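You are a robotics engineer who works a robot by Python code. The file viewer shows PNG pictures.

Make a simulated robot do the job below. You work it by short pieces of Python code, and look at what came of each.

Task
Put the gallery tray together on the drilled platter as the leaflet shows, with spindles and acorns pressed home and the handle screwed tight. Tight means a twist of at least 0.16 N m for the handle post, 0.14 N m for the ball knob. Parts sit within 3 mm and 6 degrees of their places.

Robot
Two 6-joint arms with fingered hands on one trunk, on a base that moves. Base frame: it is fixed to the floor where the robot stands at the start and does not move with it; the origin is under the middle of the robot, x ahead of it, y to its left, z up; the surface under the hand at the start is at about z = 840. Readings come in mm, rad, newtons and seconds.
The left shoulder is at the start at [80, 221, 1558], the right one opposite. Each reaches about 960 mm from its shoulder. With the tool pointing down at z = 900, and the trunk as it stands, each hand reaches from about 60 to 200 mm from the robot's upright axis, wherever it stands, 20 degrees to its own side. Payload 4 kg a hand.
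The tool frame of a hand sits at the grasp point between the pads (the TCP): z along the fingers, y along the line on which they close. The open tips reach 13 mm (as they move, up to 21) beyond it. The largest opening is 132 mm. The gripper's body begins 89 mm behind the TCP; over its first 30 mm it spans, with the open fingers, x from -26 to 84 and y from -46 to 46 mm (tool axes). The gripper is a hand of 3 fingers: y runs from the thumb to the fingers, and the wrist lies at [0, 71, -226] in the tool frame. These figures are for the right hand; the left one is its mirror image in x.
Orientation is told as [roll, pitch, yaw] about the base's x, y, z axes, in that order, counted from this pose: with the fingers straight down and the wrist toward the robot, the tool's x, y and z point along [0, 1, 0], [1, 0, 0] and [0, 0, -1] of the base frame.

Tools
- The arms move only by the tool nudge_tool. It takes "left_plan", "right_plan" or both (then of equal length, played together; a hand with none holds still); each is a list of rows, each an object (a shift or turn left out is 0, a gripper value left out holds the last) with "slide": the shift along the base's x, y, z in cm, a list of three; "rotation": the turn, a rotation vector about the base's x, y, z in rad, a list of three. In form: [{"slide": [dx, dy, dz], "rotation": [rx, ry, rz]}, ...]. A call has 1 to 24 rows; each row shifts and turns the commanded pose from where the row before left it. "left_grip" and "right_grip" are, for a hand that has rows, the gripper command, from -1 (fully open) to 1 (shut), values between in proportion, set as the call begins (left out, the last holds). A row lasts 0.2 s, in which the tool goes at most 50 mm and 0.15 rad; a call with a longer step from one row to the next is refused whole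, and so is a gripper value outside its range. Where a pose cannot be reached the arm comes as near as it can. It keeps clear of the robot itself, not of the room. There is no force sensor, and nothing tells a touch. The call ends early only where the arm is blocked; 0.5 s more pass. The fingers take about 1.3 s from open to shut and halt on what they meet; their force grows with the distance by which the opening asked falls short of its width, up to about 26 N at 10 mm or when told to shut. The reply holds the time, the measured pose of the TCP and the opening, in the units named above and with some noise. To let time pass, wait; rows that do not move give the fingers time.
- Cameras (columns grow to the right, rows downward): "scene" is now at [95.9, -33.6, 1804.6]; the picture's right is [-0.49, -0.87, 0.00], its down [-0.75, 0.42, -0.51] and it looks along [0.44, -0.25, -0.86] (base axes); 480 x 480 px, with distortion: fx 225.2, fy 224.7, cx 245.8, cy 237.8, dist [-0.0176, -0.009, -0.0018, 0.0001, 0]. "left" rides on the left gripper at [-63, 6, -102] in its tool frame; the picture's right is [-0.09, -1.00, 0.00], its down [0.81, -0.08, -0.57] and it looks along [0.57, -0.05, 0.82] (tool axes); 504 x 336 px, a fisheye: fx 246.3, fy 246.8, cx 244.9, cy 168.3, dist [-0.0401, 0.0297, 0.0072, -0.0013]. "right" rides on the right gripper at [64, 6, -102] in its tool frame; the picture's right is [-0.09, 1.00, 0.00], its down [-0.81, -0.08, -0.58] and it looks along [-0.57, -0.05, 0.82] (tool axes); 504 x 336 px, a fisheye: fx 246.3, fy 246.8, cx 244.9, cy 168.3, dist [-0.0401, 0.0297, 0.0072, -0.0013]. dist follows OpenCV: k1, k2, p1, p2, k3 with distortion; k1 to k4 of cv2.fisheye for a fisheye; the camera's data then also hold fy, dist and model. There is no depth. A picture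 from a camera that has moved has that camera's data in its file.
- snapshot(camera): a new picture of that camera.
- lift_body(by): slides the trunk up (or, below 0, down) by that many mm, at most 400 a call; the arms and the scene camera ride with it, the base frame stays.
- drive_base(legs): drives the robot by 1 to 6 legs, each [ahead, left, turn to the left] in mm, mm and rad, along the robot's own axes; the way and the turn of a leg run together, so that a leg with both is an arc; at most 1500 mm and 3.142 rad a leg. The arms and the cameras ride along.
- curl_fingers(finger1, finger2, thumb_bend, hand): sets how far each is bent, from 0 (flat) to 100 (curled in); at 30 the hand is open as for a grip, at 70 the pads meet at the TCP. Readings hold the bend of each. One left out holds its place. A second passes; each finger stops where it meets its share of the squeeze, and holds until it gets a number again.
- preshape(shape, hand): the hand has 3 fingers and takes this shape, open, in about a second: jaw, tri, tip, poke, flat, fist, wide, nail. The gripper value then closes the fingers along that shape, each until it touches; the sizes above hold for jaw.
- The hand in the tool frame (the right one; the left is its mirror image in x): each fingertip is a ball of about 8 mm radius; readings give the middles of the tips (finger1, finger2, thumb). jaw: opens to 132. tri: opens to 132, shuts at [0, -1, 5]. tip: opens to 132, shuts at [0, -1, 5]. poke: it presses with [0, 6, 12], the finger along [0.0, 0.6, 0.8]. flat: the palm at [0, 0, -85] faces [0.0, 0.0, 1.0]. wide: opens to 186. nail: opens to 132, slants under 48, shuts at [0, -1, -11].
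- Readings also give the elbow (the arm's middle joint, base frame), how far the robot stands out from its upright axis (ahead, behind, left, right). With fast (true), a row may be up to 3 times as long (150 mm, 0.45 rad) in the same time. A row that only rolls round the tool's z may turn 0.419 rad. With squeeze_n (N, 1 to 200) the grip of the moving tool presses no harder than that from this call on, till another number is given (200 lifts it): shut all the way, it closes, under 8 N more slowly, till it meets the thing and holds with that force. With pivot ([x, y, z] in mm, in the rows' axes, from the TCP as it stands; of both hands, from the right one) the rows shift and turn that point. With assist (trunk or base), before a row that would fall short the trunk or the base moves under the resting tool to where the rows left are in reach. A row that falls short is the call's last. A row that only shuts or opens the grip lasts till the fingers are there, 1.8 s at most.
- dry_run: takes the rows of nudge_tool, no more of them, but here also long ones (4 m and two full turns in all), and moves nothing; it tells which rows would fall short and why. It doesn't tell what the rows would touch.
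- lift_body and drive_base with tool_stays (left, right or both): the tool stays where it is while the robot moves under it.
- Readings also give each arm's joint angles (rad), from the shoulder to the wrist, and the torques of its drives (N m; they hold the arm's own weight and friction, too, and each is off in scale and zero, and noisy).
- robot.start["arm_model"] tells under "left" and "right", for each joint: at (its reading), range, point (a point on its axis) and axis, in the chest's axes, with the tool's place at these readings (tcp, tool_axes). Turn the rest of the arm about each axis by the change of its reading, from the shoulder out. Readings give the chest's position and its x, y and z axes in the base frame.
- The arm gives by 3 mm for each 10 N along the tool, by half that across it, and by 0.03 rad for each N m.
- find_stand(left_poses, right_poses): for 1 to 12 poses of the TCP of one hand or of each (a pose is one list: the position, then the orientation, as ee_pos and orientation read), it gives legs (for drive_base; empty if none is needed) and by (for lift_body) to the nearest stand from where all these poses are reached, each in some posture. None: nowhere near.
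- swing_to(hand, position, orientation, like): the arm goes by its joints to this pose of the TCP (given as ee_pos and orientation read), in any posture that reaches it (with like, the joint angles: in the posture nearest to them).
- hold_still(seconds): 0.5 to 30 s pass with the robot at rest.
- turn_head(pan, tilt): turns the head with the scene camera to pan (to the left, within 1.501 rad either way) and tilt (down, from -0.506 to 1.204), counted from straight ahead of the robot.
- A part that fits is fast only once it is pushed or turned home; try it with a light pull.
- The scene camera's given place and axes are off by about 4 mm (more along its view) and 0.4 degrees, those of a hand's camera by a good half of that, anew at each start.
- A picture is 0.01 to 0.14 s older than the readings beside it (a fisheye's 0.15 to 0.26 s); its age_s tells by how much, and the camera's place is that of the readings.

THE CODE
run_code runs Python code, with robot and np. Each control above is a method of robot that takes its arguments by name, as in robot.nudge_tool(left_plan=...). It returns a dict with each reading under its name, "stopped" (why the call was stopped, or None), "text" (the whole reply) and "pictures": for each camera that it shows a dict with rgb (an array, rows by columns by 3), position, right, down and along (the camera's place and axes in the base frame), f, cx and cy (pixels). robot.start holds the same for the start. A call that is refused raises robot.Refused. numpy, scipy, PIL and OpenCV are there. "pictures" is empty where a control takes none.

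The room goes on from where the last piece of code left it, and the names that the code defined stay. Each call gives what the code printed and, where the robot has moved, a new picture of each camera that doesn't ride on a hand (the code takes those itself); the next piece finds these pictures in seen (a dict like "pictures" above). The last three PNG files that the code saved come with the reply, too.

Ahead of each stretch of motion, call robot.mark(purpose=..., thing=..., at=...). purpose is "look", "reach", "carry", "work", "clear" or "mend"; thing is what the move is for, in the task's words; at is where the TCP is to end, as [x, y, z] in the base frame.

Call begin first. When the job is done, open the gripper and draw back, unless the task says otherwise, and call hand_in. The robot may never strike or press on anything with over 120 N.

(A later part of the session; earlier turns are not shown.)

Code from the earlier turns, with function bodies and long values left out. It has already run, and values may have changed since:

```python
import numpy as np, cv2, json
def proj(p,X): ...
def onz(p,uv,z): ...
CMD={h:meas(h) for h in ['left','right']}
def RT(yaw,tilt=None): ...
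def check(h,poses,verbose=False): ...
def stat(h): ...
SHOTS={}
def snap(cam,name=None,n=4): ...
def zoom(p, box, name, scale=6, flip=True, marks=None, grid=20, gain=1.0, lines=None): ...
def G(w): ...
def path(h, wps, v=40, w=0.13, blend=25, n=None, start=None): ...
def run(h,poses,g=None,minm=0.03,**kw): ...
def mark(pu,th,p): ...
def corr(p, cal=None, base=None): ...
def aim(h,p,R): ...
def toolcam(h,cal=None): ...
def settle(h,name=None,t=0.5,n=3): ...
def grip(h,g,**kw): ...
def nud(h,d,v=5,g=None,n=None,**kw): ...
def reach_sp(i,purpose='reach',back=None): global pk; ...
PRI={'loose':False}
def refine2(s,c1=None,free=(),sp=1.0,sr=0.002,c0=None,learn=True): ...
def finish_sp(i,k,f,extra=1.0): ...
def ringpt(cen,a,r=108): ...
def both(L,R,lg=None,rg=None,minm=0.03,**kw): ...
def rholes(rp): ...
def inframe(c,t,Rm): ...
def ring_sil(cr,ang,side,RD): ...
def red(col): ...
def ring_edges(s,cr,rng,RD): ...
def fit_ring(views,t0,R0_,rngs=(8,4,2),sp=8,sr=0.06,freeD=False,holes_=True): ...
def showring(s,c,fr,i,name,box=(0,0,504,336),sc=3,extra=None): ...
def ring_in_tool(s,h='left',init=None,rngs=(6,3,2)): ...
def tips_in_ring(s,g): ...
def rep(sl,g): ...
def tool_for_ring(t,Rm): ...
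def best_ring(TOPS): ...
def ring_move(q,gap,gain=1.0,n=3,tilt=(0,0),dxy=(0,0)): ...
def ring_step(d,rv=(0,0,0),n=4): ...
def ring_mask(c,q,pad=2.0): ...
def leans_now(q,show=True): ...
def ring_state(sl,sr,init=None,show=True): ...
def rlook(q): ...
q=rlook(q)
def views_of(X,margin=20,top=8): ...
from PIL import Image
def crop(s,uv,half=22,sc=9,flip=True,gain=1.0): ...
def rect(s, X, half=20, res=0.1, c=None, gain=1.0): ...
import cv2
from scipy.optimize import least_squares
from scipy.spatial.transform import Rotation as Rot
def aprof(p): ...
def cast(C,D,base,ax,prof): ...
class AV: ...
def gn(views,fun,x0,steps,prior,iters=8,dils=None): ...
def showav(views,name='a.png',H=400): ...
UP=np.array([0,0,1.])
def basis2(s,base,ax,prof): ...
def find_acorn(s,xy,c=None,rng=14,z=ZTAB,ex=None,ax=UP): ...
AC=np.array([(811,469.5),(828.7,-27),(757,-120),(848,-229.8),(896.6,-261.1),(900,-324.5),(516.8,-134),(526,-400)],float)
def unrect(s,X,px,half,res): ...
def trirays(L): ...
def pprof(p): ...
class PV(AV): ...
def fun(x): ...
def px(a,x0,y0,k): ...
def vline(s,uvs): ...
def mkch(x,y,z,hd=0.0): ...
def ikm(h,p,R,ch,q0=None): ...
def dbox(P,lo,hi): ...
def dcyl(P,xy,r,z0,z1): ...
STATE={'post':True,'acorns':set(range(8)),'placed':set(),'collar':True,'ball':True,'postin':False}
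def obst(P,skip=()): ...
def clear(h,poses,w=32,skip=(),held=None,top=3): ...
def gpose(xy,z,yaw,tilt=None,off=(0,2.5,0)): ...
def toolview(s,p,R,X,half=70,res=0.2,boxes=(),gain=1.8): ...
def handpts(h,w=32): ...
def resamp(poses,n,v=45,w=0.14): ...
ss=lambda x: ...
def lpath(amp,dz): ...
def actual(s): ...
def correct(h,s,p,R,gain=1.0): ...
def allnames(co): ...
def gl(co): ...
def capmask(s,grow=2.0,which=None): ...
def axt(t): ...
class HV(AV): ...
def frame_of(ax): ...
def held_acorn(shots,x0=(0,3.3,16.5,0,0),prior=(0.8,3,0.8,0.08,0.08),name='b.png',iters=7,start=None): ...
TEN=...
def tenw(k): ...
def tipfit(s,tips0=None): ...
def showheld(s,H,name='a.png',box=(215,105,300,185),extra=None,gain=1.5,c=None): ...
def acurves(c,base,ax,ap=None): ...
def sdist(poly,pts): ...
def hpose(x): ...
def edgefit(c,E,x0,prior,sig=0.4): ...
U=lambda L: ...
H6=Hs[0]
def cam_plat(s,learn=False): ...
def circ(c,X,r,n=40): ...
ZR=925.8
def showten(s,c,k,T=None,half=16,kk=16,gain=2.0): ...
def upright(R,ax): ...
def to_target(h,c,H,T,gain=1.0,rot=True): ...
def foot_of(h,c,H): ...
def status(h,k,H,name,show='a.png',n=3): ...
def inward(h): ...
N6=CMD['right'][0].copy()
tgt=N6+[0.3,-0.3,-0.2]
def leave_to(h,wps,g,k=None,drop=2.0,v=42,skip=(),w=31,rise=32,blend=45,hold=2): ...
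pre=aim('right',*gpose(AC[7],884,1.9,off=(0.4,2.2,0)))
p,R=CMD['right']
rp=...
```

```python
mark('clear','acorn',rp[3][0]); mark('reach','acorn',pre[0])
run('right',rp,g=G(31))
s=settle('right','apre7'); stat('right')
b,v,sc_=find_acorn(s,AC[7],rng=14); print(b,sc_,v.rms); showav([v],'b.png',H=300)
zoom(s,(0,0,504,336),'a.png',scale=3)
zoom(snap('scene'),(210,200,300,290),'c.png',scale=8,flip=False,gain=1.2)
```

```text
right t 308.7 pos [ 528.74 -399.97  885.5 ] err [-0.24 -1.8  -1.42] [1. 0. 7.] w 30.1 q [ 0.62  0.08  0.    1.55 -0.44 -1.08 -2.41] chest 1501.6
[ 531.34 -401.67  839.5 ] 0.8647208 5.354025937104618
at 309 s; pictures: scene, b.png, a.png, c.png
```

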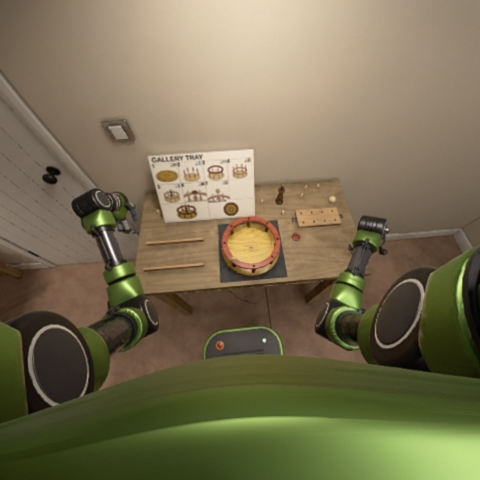

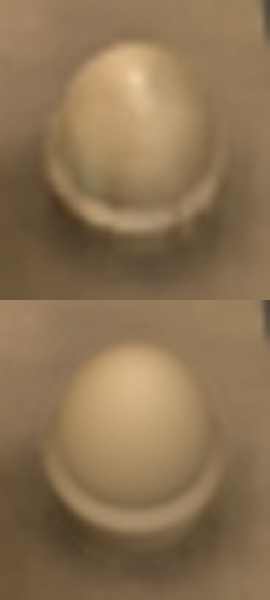

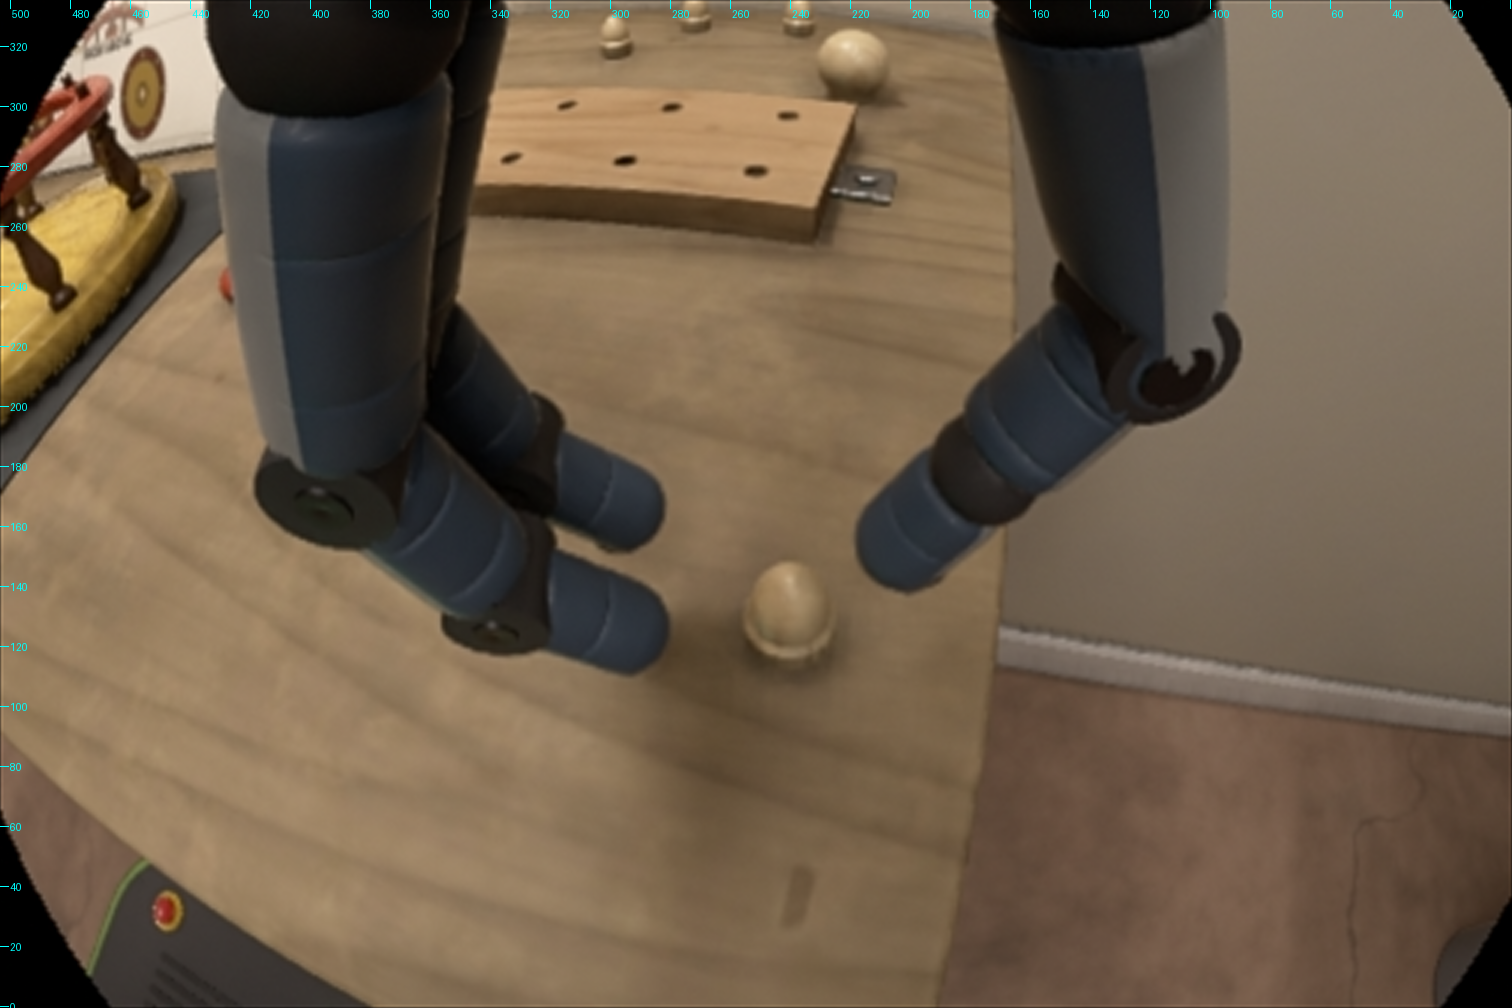

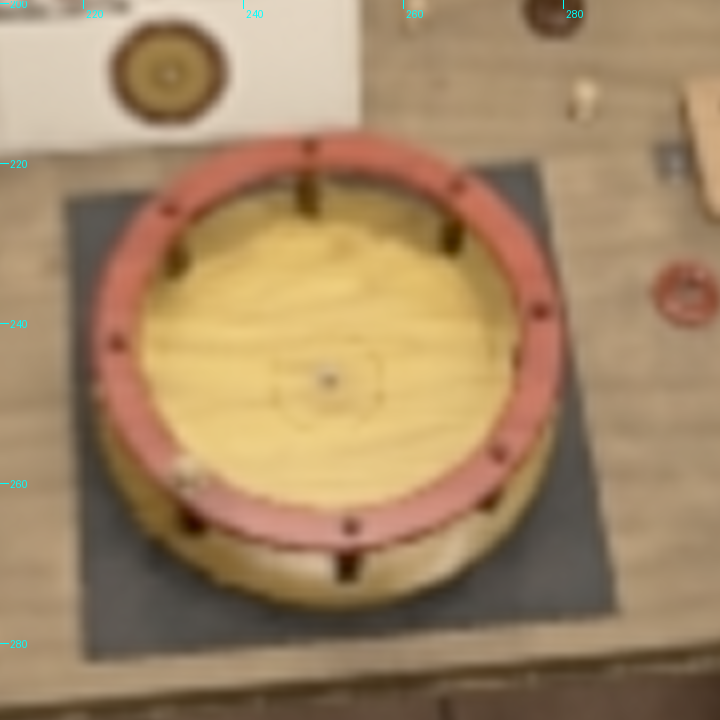

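```python
c=corr(s); print('skirting foot',onz(c,np.array([[503.5-u/3,335.5-v/3] for u,v in [(1005,665),(1250,700),(1500,733)]]),0))
def down_on(h,s,b,z,yaw,tilt=None,name=None,off=(0.6,2.2,0),v=6):
    off=np.array(off)*([1,1,1] if h=='right' else [-1,1,1])
    tg=correct(h,s,*gpose(b,z,yaw,tilt,off=off))
    p,R=CMD[h]; mid=(np.r_[tg[0][:2],p[2]-0.3*(p[2]-tg[0][2])],tg[1])
    mark('reach','acorn',tg[0])
    run(h,path(h,[mid,tg],v=v,blend=3))
    s2=settle(h,name); b2,vv,sc_=find_acorn(s2,b,rng=2); pa,Ra=actual(s2); it=Ra.T@(b2+[0,0,12]-pa)
    print('acorn',np.round(b2,1),round(float(sc_),2),'in tool at h12',np.round(it,2),'z',round(pa[2],1),s2['tp'][2])
    return s2,b2,it
s,b2,it=down_on('right',s,b,855.6,1.9,name='aat7')
pa,Ra=actual(s)
showheld(s,dict(base=Ra.T@(b2-pa),ax=Ra.T@UP),box=(205,105,300,185))
```

```text
skirting foot [[  935.76  -649.97    -0.  ]
 [  943.39 -1087.71     0.  ]
 [  941.69 -1750.67     0.  ]]
acorn [ 531.6 -403.1  839.5] 0.81 in tool at h12 [0.92 0.98 3.96] z 855.5 856.3
at 311 s; pictures: scene, a.png
```

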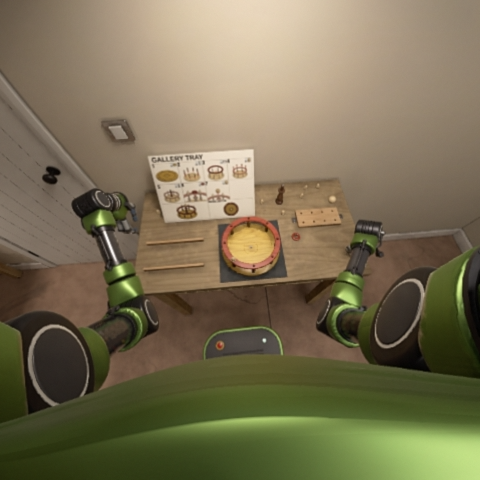

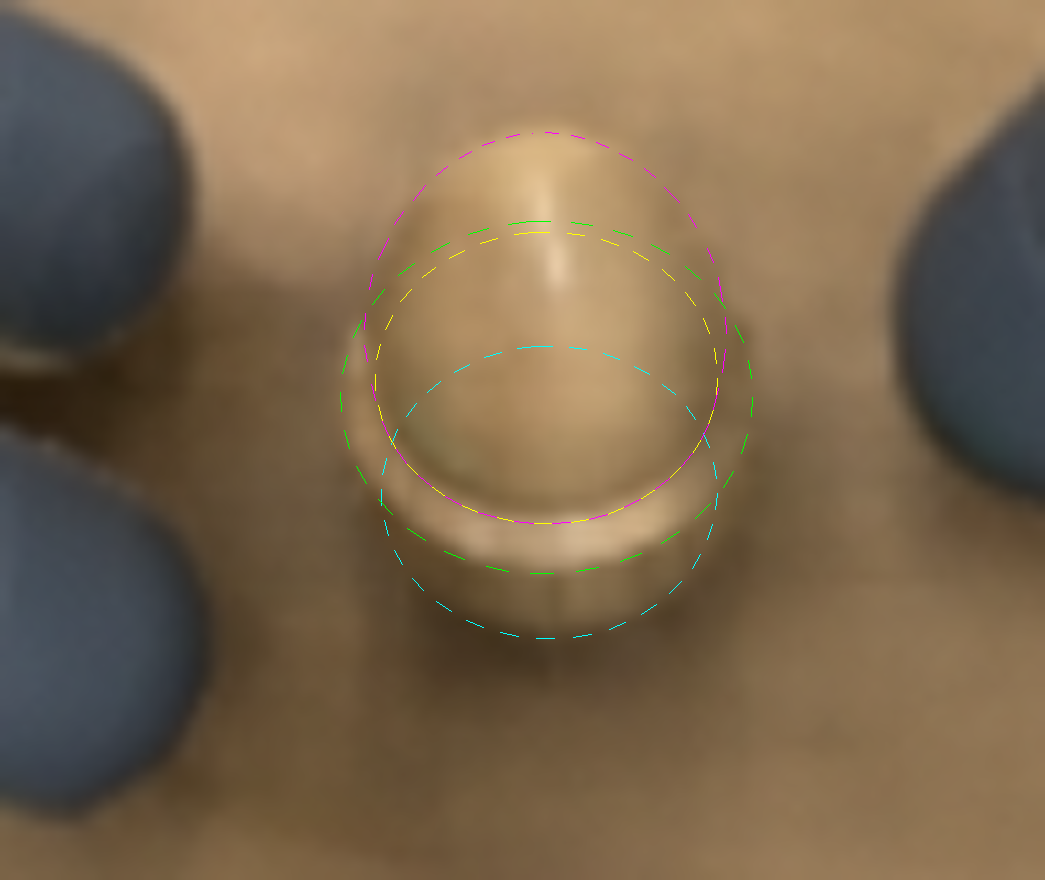

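```python
grip('right',1,squeeze_n=7.5)
s=settle('right','agrip7'); stat('right'); print(s['tips'])
im1=showheld(s,dict(base=np.array([0.3,2.2,16.0]),ax=axt([0,0])),name=None)
mark('carry','acorn',CMD['right'][0]+[0,0,10])
nud('right',[0,0,10],v=5)
s=settle('right','alift7'); stat('right'); print(s['tips'])
im2=showheld(s,dict(base=np.array([0.3,2.2,16.0]),ax=axt([0,0])),name=None)
Image.fromarray(np.hstack([im1,im2])).save('a.png')
```

```text
right t 313.0 pos [ 532.63 -403.76  856.3 ] err [-0.78 -1.16 -1.44] [ 3. -1.  6.] w 8.6 q [ 0.62  0.1   0.    1.44 -0.47 -0.99 -2.36] chest 1501.6
[[ 11.7  14.2   4.7]
 [-12.   12.8   4.6]
 [  0.2 -11.8   2.7]]
right t 314.4 pos [ 531.99 -404.06  865.5 ] err [-1.43 -1.46 -2.24] [ 3. -1.  6.] w 8.6 q [ 0.62  0.1   0.    1.47 -0.46 -1.02 -2.38] chest 1501.6
[[ 11.7  14.2   4.7]
 [-12.   12.8   4.6]
 [  0.2 -11.8   2.7]]
at 314 s; pictures: scene, a.png
```

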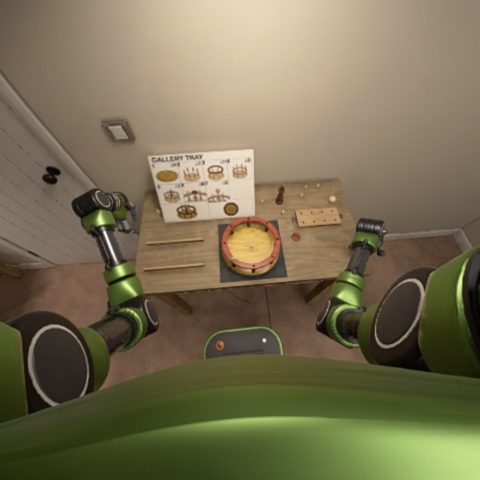

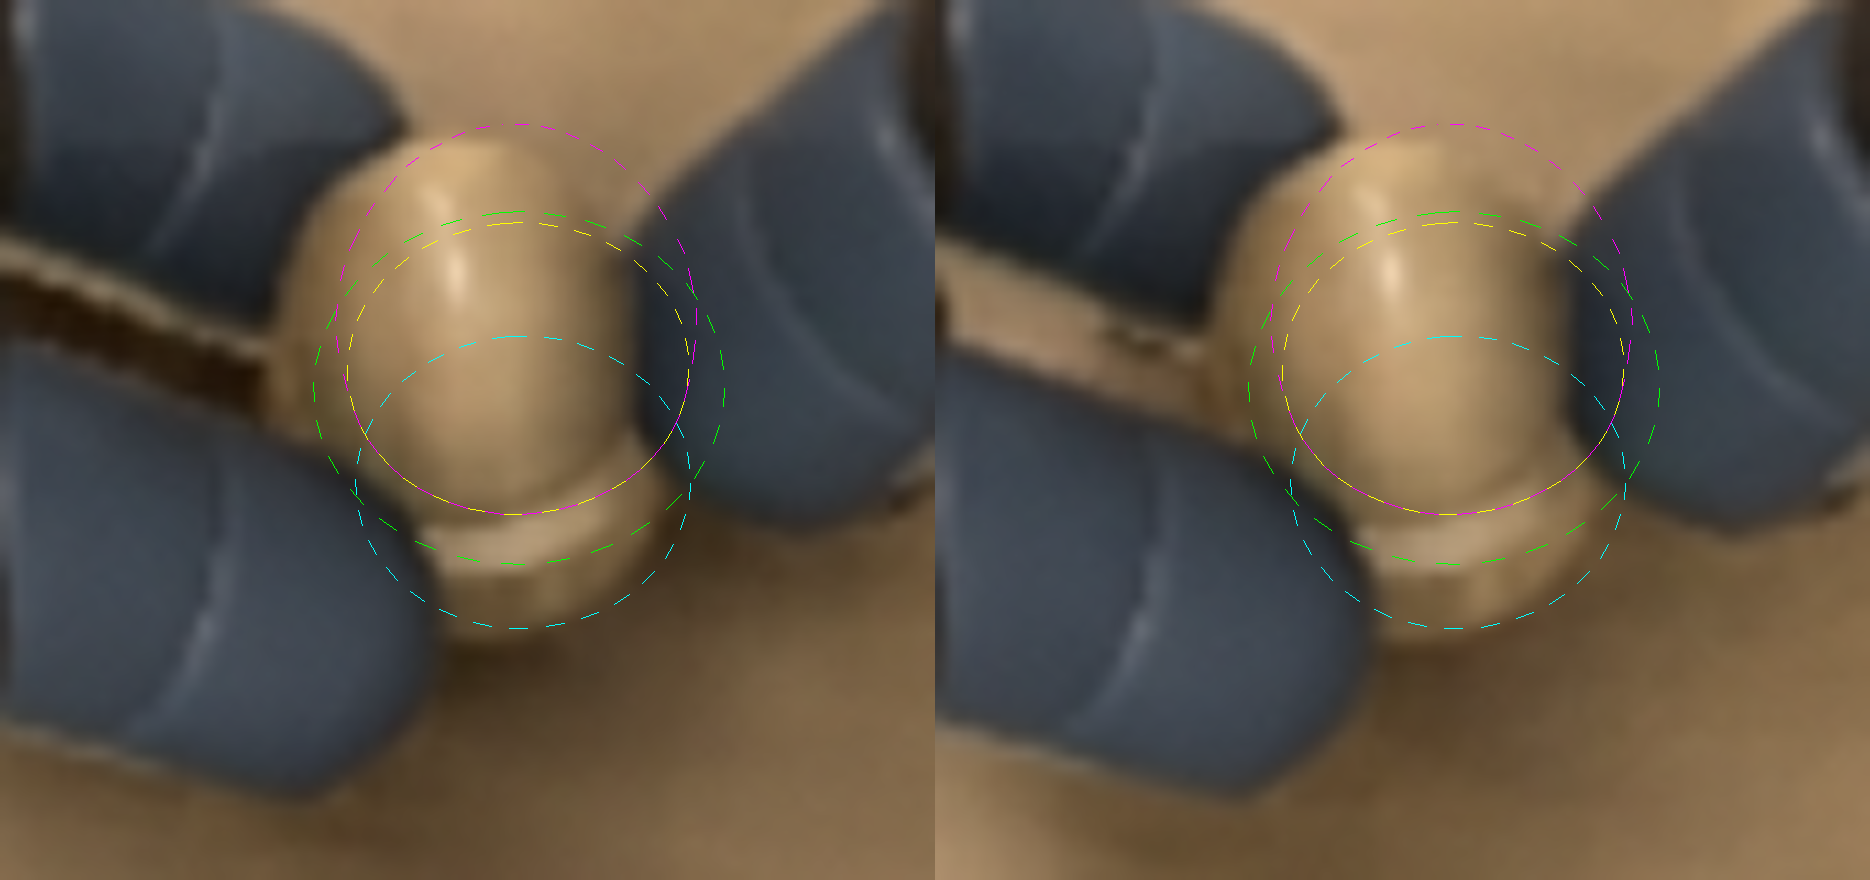

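```python
from scipy.ndimage import map_coordinates
def auto_edges(s,c,base,ax,rng,ex,thr=5.0):
    im=s.get('rgbf',s['rgb']).astype(np.float32); cv=acurves(c,base,ax); E={}; W={}
    up2=proj(c,np.array([base+ax*20]))[0]-proj(c,np.array([base]))[0]; up2/=np.linalg.norm(up2)
    for k in ('egg','rim','base'):
        poly=np.array(cv[k],float); poly=np.vstack([poly,poly[:1]]); L=np.r_[0,np.cumsum(np.linalg.norm(np.diff(poly,axis=0),axis=1)+1e-9)]
        t=np.arange(0,L[-1],1.5); Q=np.stack([np.interp(t,L,poly[:,i]) for i in (0,1)],1)
        T=np.roll(Q,-2,0)-np.roll(Q,2,0); N=np.stack([T[:,1],-T[:,0]],1); N/=np.linalg.norm(N,axis=1)[:,None]
        N*=np.sign(((Q-Q.mean(0))*N).sum(1))[:,None]
        cs=N@up2
        if k=='egg': ok=(cs>0.05)&(sdist(cv['rim'],Q)>0.8)
        elif k=='rim': ok=cs<-0.55
        else: ok=(cs<-0.3)&(sdist(cv['rim'],Q)>2.5)
        pts=[]; ws=[]
        o=np.arange(-rng-0.7,rng+0.71,0.1)
        for q_,n_ in zip(Q[ok],N[ok]):
            tt=np.array([-n_[1],n_[0]]); pr=0
            for dt in (-0.7,0,0.7):
                X=q_+o[:,None]*n_+dt*tt
                pr=pr+np.stack([map_coordinates(im[...,j],[X[:,1],X[:,0]],order=1) for j in range(3)],1)/3
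            g=np.linalg.norm(pr[14:]-pr[:-14],axis=1)/1.4; oo=o[7:-7]
            i=np.argmax(g*np.exp(-0.5*(oo/(1.2*rng))**2)); 
            while 0<i<len(g)-1 and max(g[i-1],g[i+1])>g[i]: i+=1 if g[i+1]>g[i-1] else -1
            if i in (0,len(g)-1) or g[i]<thr: continue
            lo=max(i-6,0); hi=min(i+7,len(g)); w=np.maximum(g[lo:hi]-0.7*g[i],0); e=q_+n_*(w@oo[lo:hi]/w.sum())
            if ex[int(round(e[1])),int(round(e[0]))]: continue
            pts.append(e)
        if pts: E[k]=np.array(pts)
    return E
def fit_held(s,x0,prior=(0.9,2.5,0.9,0.07,0.12),start=None,name='a.png',extra=None,rngs=(3,2,1.2,1.2)):
    tc=toolcam(s['cam']); ex=capmask(s,grow=2.5); x=np.array(x0 if start is None else start,float)
    for rg in rngs:
        E=auto_edges(s,tc,*hpose(x),rg,ex); H=edgefit(tc,E,np.array(x0,float),prior,sig=0.7); x=H['x']
    H['E']=E; H['n']={k:len(v) for k,v in E.items()}; H['rms']=round(float(np.sqrt((H['res']**2).mean())),2)
    im=np.ascontiguousarray(showheld(s,H,name=None,extra=extra,box=(215,105,300,185) if s['cam']=='right' else (190,105,275,185)))
    u1=300 if s['cam']=='right' else 275
    for k in E:
        for u,v in E[k]: cv2.circle(im,(int((u1-0.5-u)*11),int((184.5-v)*11)),2,(255,255,255),-1)
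    H['im']=im
    if name: Image.fromarray(im).save(name)
    print('held x',np.round(x,2),'sd',np.round(H['sd'],2),'base',np.round(H['base'],2),H['n'],H['rms'])
    return H
Hl=fit_held(s,(0.3,4.3,16.5,0,0.04),name=None)
STATE['acorns'].discard(7)
def carry_to(h,k,H,yaw,via,gap=24,v=45,blend=45):
    Rk=upright(RT(yaw),H['ax']); hov=aim(h,tenw(k)+[0,0,gap]-Rk@H['base'],Rk)
    rp=path(h,via(hov)+[hov],v=v,blend=blend)
    cl=clear(h,rp,w=12,held=[[0,3.6,8,9.4]],top=3); m=check(h,rp)[0]; print(len(rp),m,cl)
    return rp,hov,cl,m
p,R=CMD['right']
rp,hov,cl,m=carry_to('right',4,Hl,2.55,lambda hv:[(p+[-10,30,50],R),(np.array([480,-110,hv[0][2]+4]),RT(2.35))])
if cl[0][1]>8 and m>0.1:
    mark('carry','acorn',hov[0]); run('right',rp)
    s=settle('right','ahov7',n=4); c=refine2(s,learn=False); print(c['info'])
    H7=fit_held(s,Hl['x'],name=None,extra=[circ(c,np.r_[TEN[4][:2],ZR],4.6),circ(c,TEN[4],2.4)])
    Image.fromarray(np.hstack([Hl['im'],H7['im']])).save('a.png')
    zoom(s,(0,0,504,336),'b.png',scale=3)
    Image.fromarray(showten(s,c,4)).save('c.png')
```

```text
held x [ 0.4   4.72 16.53 -0.    0.05] sd [0.33 0.1  0.54 0.02 0.02] base [ 0.45  4.11 16.51] {'egg': 27, 'rim': 11, 'base': 15} 0.2
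14 0.377 [('t4', 24.7, 13), ('ring', 32.7, 13), ('t5', 32.8, 10)]
(array([-1.81,  0.3 , -0.19]), array([0.2, 1.7, 0.8]), 55296, 0.75, array([0.34, 0.46, 0.41]))
held x [ 0.07  4.71 16.57 -0.02  0.06] sd [0.36 0.09 0.57 0.02 0.02] base [ 0.31  3.96 16.55] {'egg': 31, 'rim': 9, 'base': 16} 0.23
at 318 s; pictures: scene, a.png, b.png, c.png
```

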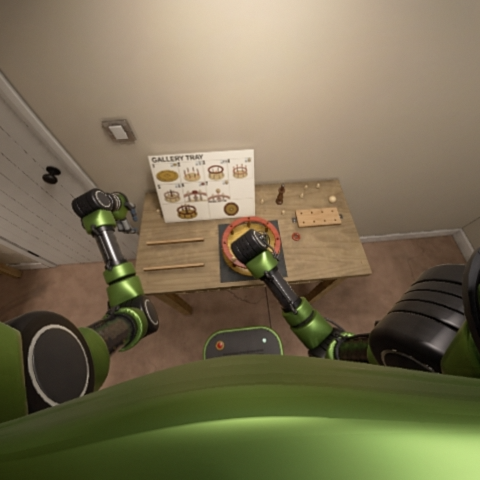

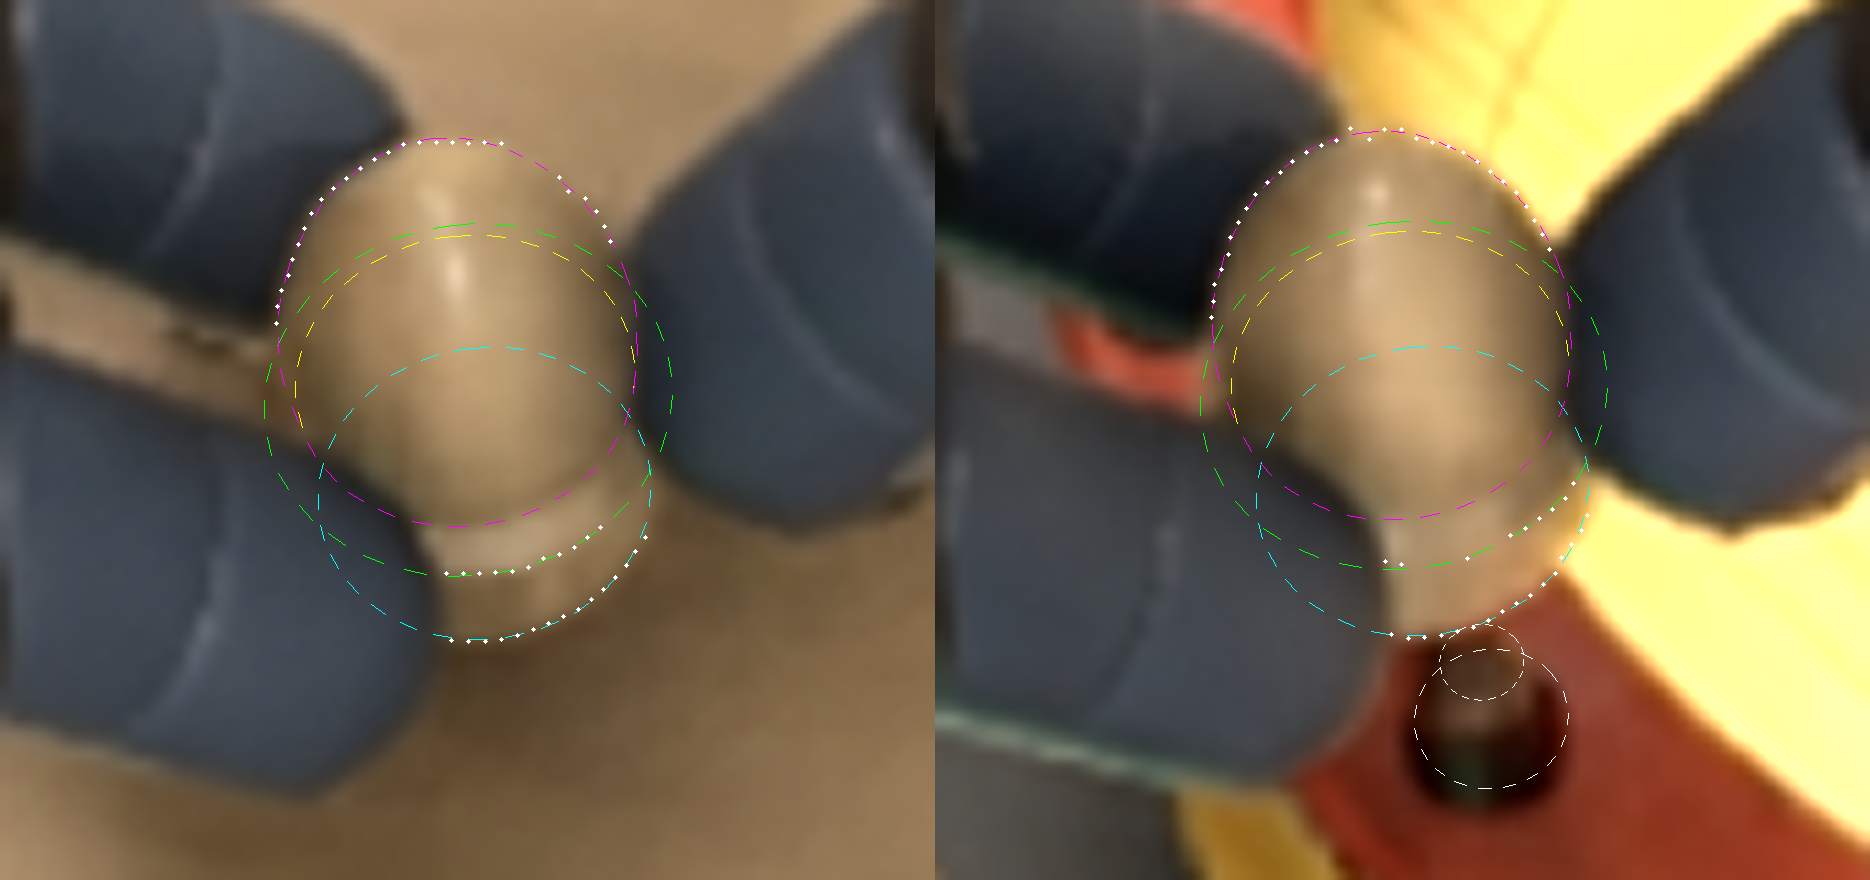

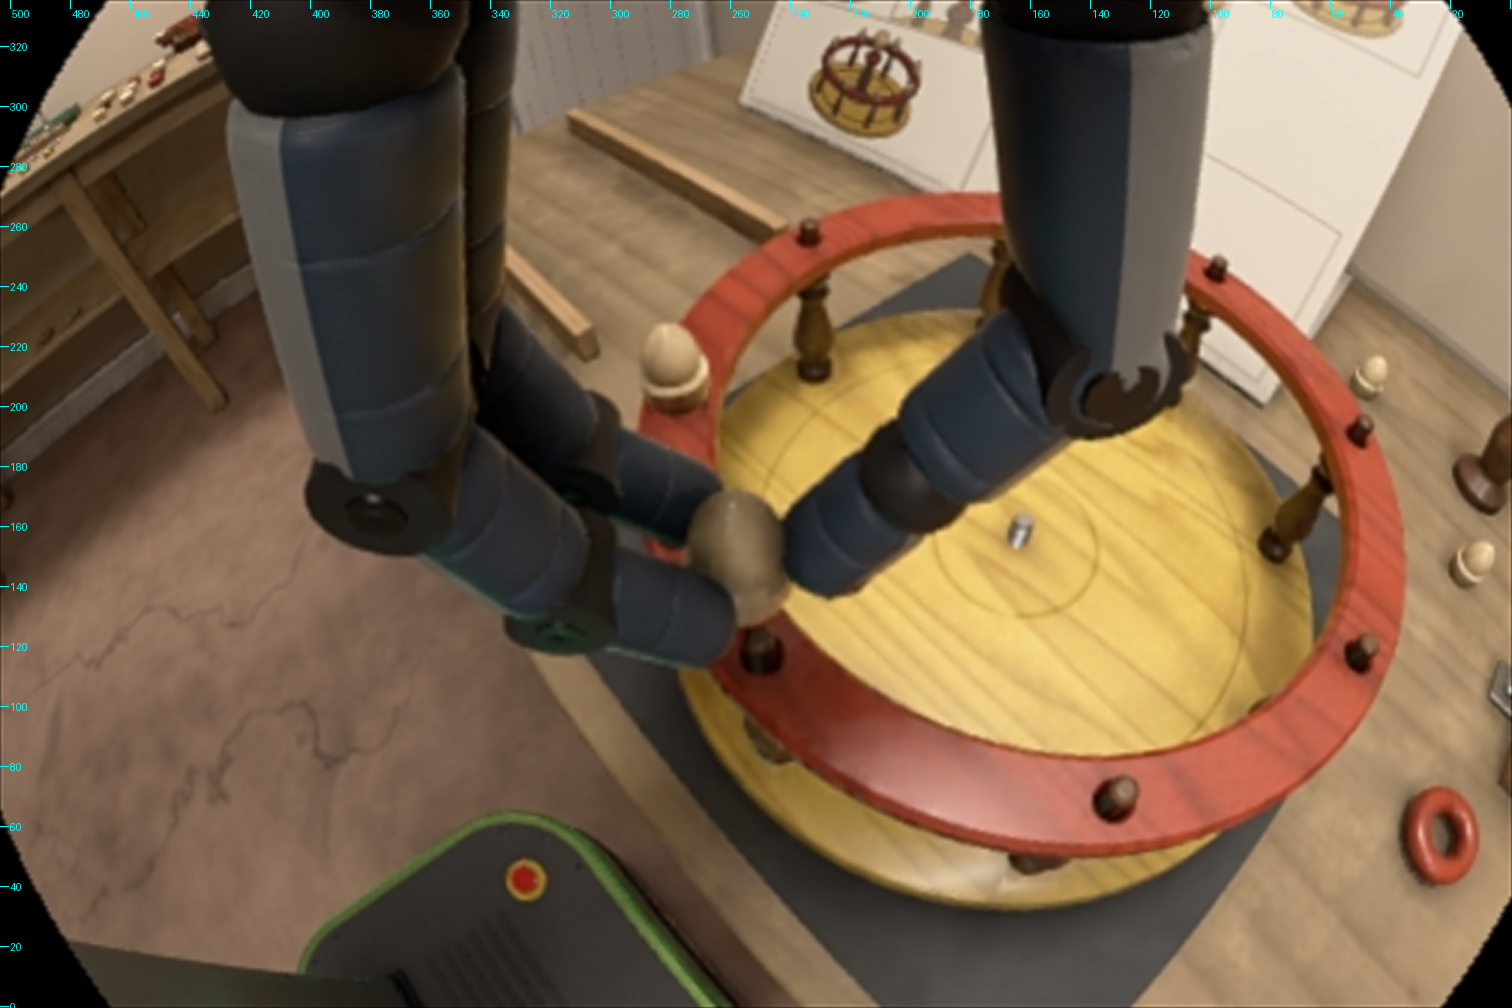

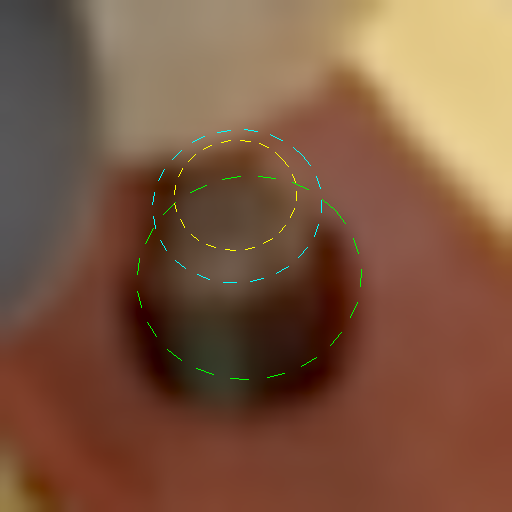

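```python
TPR=np.array([(0,0.01),(0,4.7),(0.05,3.35),(3.5,3.35),(6.9,3.35),(7.9,2.4),(7.9,0.01)])
def heldmask(s,H):
    cv=acurves(toolcam(s['cam']),H['base'],H['ax']); m=np.zeros(s['rgb'].shape[:2],np.uint8)
    cv2.fillConvexPoly(m,cv2.convexHull(np.concatenate(list(cv.values())).astype(np.int32)),1)
    return (cv2.dilate(m,np.ones((5,5),np.uint8))>0)|capmask(s)
def fit_tenon(s,c,k,ex=None,name=None):
    b=np.r_[TEN[k][:2],ZR]; best=None
    v=PV(s,c,b,UP,TPR,SS=4,sig=0.6,ex=ex,pad=9)
    x,sd=gn([v],lambda x:[(b+[x[0],x[1],0],UP,TPR)],[0,0],[0.15,0.15],[3,3],iters=7,dils=[4,3,3,2,2,2,2])
    if name: showav([v],name,H=300)
    return x,v
def seated_acorn(s,c,k,name=None):
    b=np.r_[TEN[k][:2],ZR]; x=np.zeros(5); ex=np.zeros(s['rgb'].shape[:2],bool)
    pose=lambda x:(b+x[:3],np.array([x[3],x[4],np.sqrt(1-x[3]**2-x[4]**2)]))
    for rg in (3,2,1.2,1.2):
        E=auto_edges(s,c,*pose(x),rg,ex)
        r=lambda x:np.concatenate([sdist(acurves(c,*pose(x))[k_],E[k_])/0.5 for k_ in E]+[x/np.array([0.8,0.8,3,0.05,0.05])])
        x=least_squares(r,x,loss='soft_l1',jac=lambda x:np.array([(r(x+d)-r(x-d))/(2*d.max()) for d in np.diag([0.1,0.1,0.1,0.005,0.005])]).T).x
    uv=proj(c,np.array([b+[0,0,12]]))[0].astype(int)
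    im=showheld(s,dict(base=pose(x)[0],ax=pose(x)[1]),name=name,box=(max(uv[0]-24,0),max(uv[1]-24,0),uv[0]+24,uv[1]+24),c=c,gain=1.1)
    return x,im
dx,v=fit_tenon(s,c,4,heldmask(s,H7)); print('tenon4',dx)
vs=[v]
for k in (5,6,7,2):
    d_,v=fit_tenon(s,c,k); print(k,d_); vs.append(v)
showav(vs,'b.png',H=300)
xa,im=seated_acorn(s,c,3,'a.png'); print('acorn3',np.round(xa,3))
fr=fit_ring([(s,c)],q['t'],q['R'],rngs=(3,2),holes_=False); print(np.round(fr['t']-q['t'],2),np.round(Rot.from_matrix(fr['R']).as_rotvec()*1000,1))
```

```text
tenon4 [-1.4 -1.2]
5 [-0.24 -0.77]
6 [ 0.54 -0.35]
7 [0.39 0.34]
2 [-1.96 -0.56]
acorn3 [-1.2  -0.37 -0.61  0.    0.01]
[-1.17 -0.18 -0.26] [ -4.8  -3.8 -19.9]
at 318 s; pictures: b.png, a.png
```

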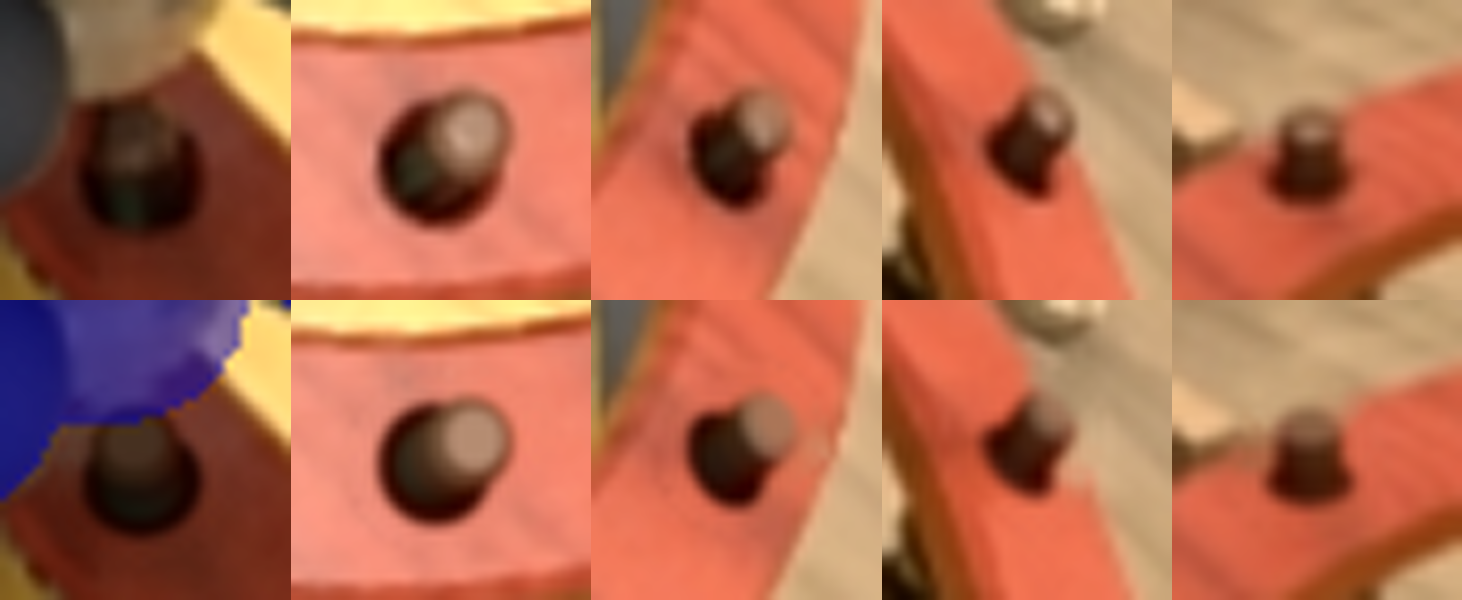

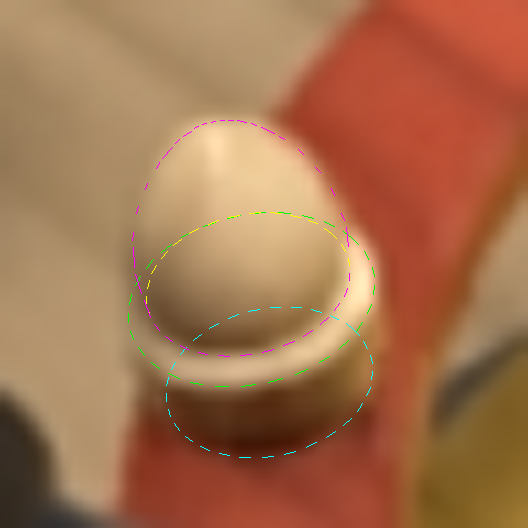

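```python
TEN[4,:2]+=[-1.25,-1.05]; TEN[5,:2]+=[-0.3,-0.7]; TEN[6,:2]+=[0.4,-0.35]; TEN[7,:2]+=[0.3,0.1]; TEN[2,:2]+=[-1.6,-0.3]; TEN[3,:2]+=[-1.2,-0.4]
def showheld_h(s,H,**kw):
    return showheld(s,H,box=(215,105,300,185) if s['cam']=='right' else (190,105,275,185),**kw)
def status(h,k,H,name,n=3,refit=False):
    s=settle(h,name,n=n); c=refine2(s,learn=False); ex=[circ(c,np.r_[TEN[k][:2],ZR],4.7)]
    if refit:
        H=fit_held(s,H['x'],prior=(0.5,1.5,0.5,0.04,0.06),name=None,extra=ex,rngs=(2,1.2,1.2)); im=H['im']
    else: im=showheld_h(s,H,name=None,extra=ex)
    f_,a_=foot_of(h,c,H)
    print(name,'foot-tenon',np.round(f_-TEN[k],2),'ax',np.round(a_[:2],3),'err',np.round(s['tp']-CMD[h][0],1),'tq',np.round(s['tq'][:3],1),'w',s['w'],np.round(c['info'][0],1),np.round(c['info'][1],1))
    return s,c,H,f_-TEN[k],im
def strip(ims,name='a.png',k=0.62):
    Image.fromarray(np.hstack([cv2.resize(np.ascontiguousarray(i),None,fx=k,fy=k,interpolation=cv2.INTER_AREA) for i in ims])).save(name)
def centre_enter(h,k,c,H,tag):
    tg=to_target(h,c,H,TEN[k]+[0,0,3.0]); mark('carry','acorn',tg[0]); run(h,path(h,[tg],v=8,w=0.06))
    s,c,H,e,im=status(h,k,H,'acen'+tag,refit=True); ims=[im]
    if np.hypot(*e[:2])>1.6:
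        nud(h,[-0.7*e[0],-0.7*e[1],min(0,2.2-e[2])],v=3)
        s,c,H,e,im=status(h,k,H,'acenb'+tag,refit=True); ims.append(im)
        if np.hypot(*e[:2])>1.6: strip(ims); return s,c,H,e,False
    p,R=CMD[h]; d=np.array([-0.7*e[0],-0.7*e[1],0]); dz=-e[2]-5.5
    mark('work','acorn',p+d+[0,0,dz])
    run(h,[(p+d+[0,0,dz*0.12],R),(p+d+[0,0,dz*0.4],R),(p+d+[0,0,dz*0.7],R),(p+d+[0,0,dz],R)])
    s,c,H2,e,im=status(h,k,H,'ain'+tag,refit=True); ims.append(im); strip(ims)
    ok=abs(e[2]+5.5)<1.6 and np.abs(H2['x']-H['x'])[:3].max()<1.0 and np.abs(H2['x']-H['x'])[3:].max()<0.06
    print('entered',ok); return s,c,H2,e,ok
s,c,H7,e,ok=centre_enter('right',4,c,H7,'7')
```

```text
held x [ 0.1   4.77 16.52 -0.02  0.07] sd [0.23 0.09 0.37 0.02 0.02] base [ 0.32  3.89 16.48] {'egg': 32, 'rim': 13, 'base': 16} 0.33
acen7 foot-tenon [-0.04  0.92  3.7 ] ax [-0.01  0.01] err [-4.3 -2.   0.3] tq [-0.6  6.2  6.4] w 8.9 [-1.  -1.5 -1. ] [-1.5  1.1  0. ]
held x [-0.02  4.87 16.32 -0.01  0.06] sd [0.24 0.09 0.39 0.01 0.02] base [ 0.13  4.12 16.3 ] {'egg': 31, 'rim': 14, 'base': 15} 0.2
ain7 foot-tenon [ 1.25 -0.27 -6.06] ax [-0.01 -0.  ] err [-2.4 -2.2 -0.6] tq [-1.6  6.2  6.6] w 8.9 [-0.7 -1.2  0.7] [-1.  -0.3  0.4]
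entered True
at 322 s; pictures: scene, a.png
```

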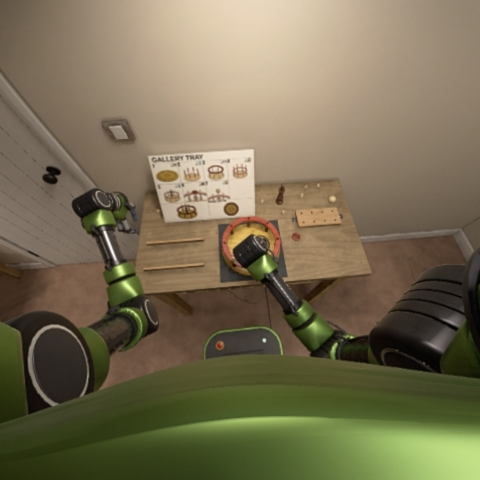

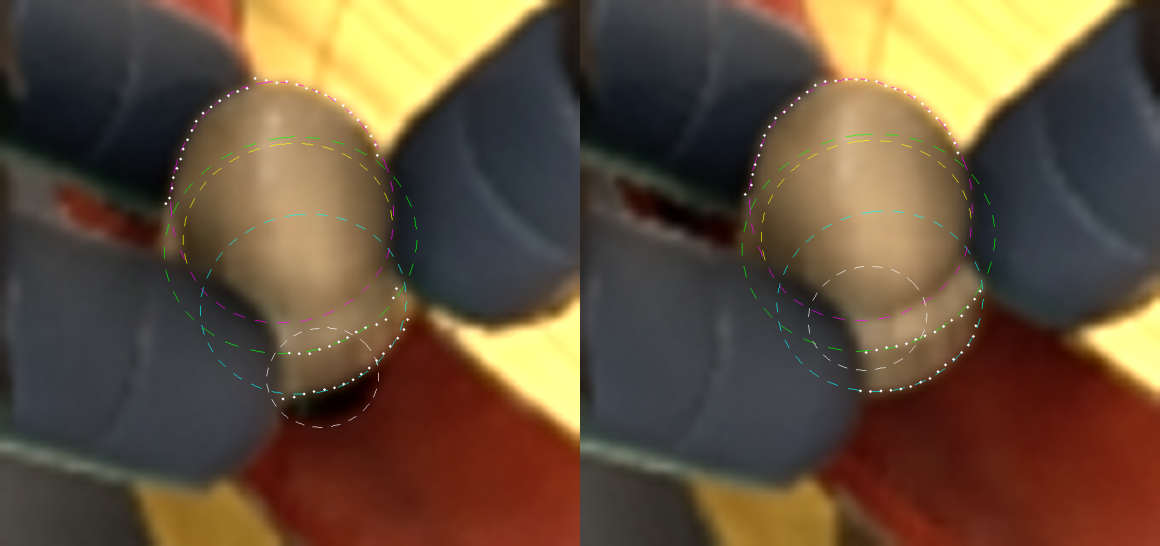

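```python
def press_pull(h,k,H,e,tag,over=12.0,sq=16):
    N,R=CMD[h]; N=N.copy(); N[:2]-=0.6*e[:2]; seat=-8.4-e[2]
    tgt=N+inward(h)*0.25*over+[0,0,seat-over]; mark('work','acorn',N+[0,0,seat])
    run(h,[(N+[0,0,seat*0.5],R),(N+[0,0,seat],R)]+[(N+[0,0,seat]+(tgt-N-[0,0,seat])*t,R) for t in (0.25,0.5,0.75,1.0)],g=1,squeeze_n=sq)
    s,c,H2,e2,im=status(h,k,H,'apb'+tag,refit=True); ims=[im]; zerr=(s['tp']-CMD[h][0])[2]
    slip=float(np.clip(H['base'][2]-H2['base'][2],0,2.5))
    PRI['loose']=True
    nud(h,N+[0,0,seat-slip+3.2]-CMD[h][0],v=4)
    s,c,H3,e3,im=status(h,k,H2,'apull'+tag,refit=True); ims.append(im); PRI['loose']=False
    strip(ims); print('pressed err',round(zerr,1),'slip',round(slip,1),'base rise in pull',round(e3[2]-e2[2],1))
    return s,c,H3,e3
s,c,H7b,e=press_pull('right',4,H7,e,'7')
```

```text
held x [-0.21  4.62 16.31  0.06 -0.05] sd [0.3  0.18 0.43 0.02 0.03] base [-0.92  5.26 16.27] {'egg': 14, 'rim': 1, 'base': 10} 0.43
apb7 foot-tenon [ 0.82  2.38 -9.13] ax [ 0.04 -0.13] err [ 1.7  0.6 11.6] tq [-0.9 -4.2 -3.8] w 11.1 [-0.5 -1.2 -0.2] [-1.5  0.5  0.7]
held x [ 0.1   5.65 16.28 -0.04  0.08] sd [0.24 0.1  0.38 0.02 0.02] base [ 0.53  4.7  16.23] {'egg': 31, 'rim': 12, 'base': 13} 0.24
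apull7 foot-tenon [ 0.04  0.87 -6.8 ] ax [-0.01  0.03] err [-2.3 -0.  -2.9] tq [-0.6  5.9  7.3] w 8.1 [-0.5 -0.8  0. ] [-1.6  1.6  5.2]
pressed err 11.6 slip 0.0 base rise in pull 2.3
at 326 s; pictures: scene, a.png
```

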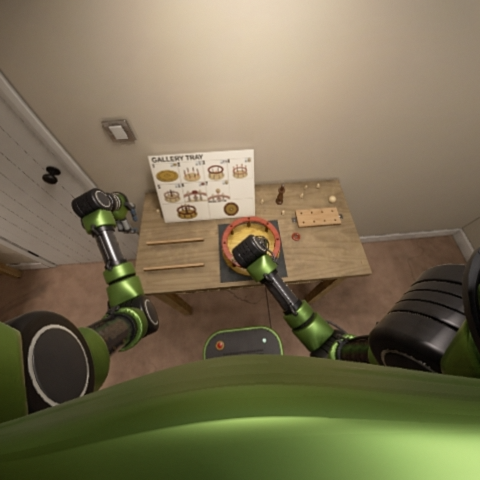

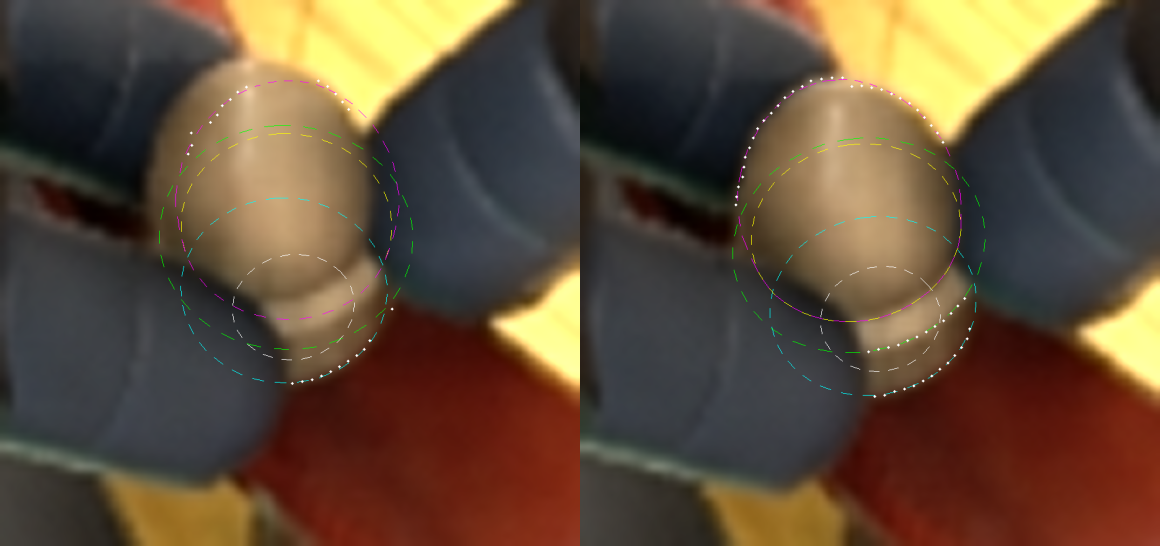

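```python
PRI['loose']=True
nud('right',[0,0,3],v=2)
s,c,H3,e3,im=status('right',4,H7b,'apullb7',refit=True); PRI['loose']=False
strip([showheld_h(SHOTS['apull7'],H7b,name=None),im],k=0.9)
```

```text
held x [ 1.12  6.16 16.71 -0.03  0.06] sd [0.33 0.13 0.57 0.02 0.02] base [ 1.51  5.43 16.68] {'egg': 18, 'rim': 12, 'base': 14} 0.35
apullb7 foot-tenon [-0.05 -0.09 -4.84] ax [0.01 0.01] err [ 0.2 -0.6 -2.7] tq [-0.3  7.1  8.7] w 8.5 [ 0.5 -1.2 -1.3] [-1.7  1.5  5. ]
at 327 s; pictures: scene, a.png
```

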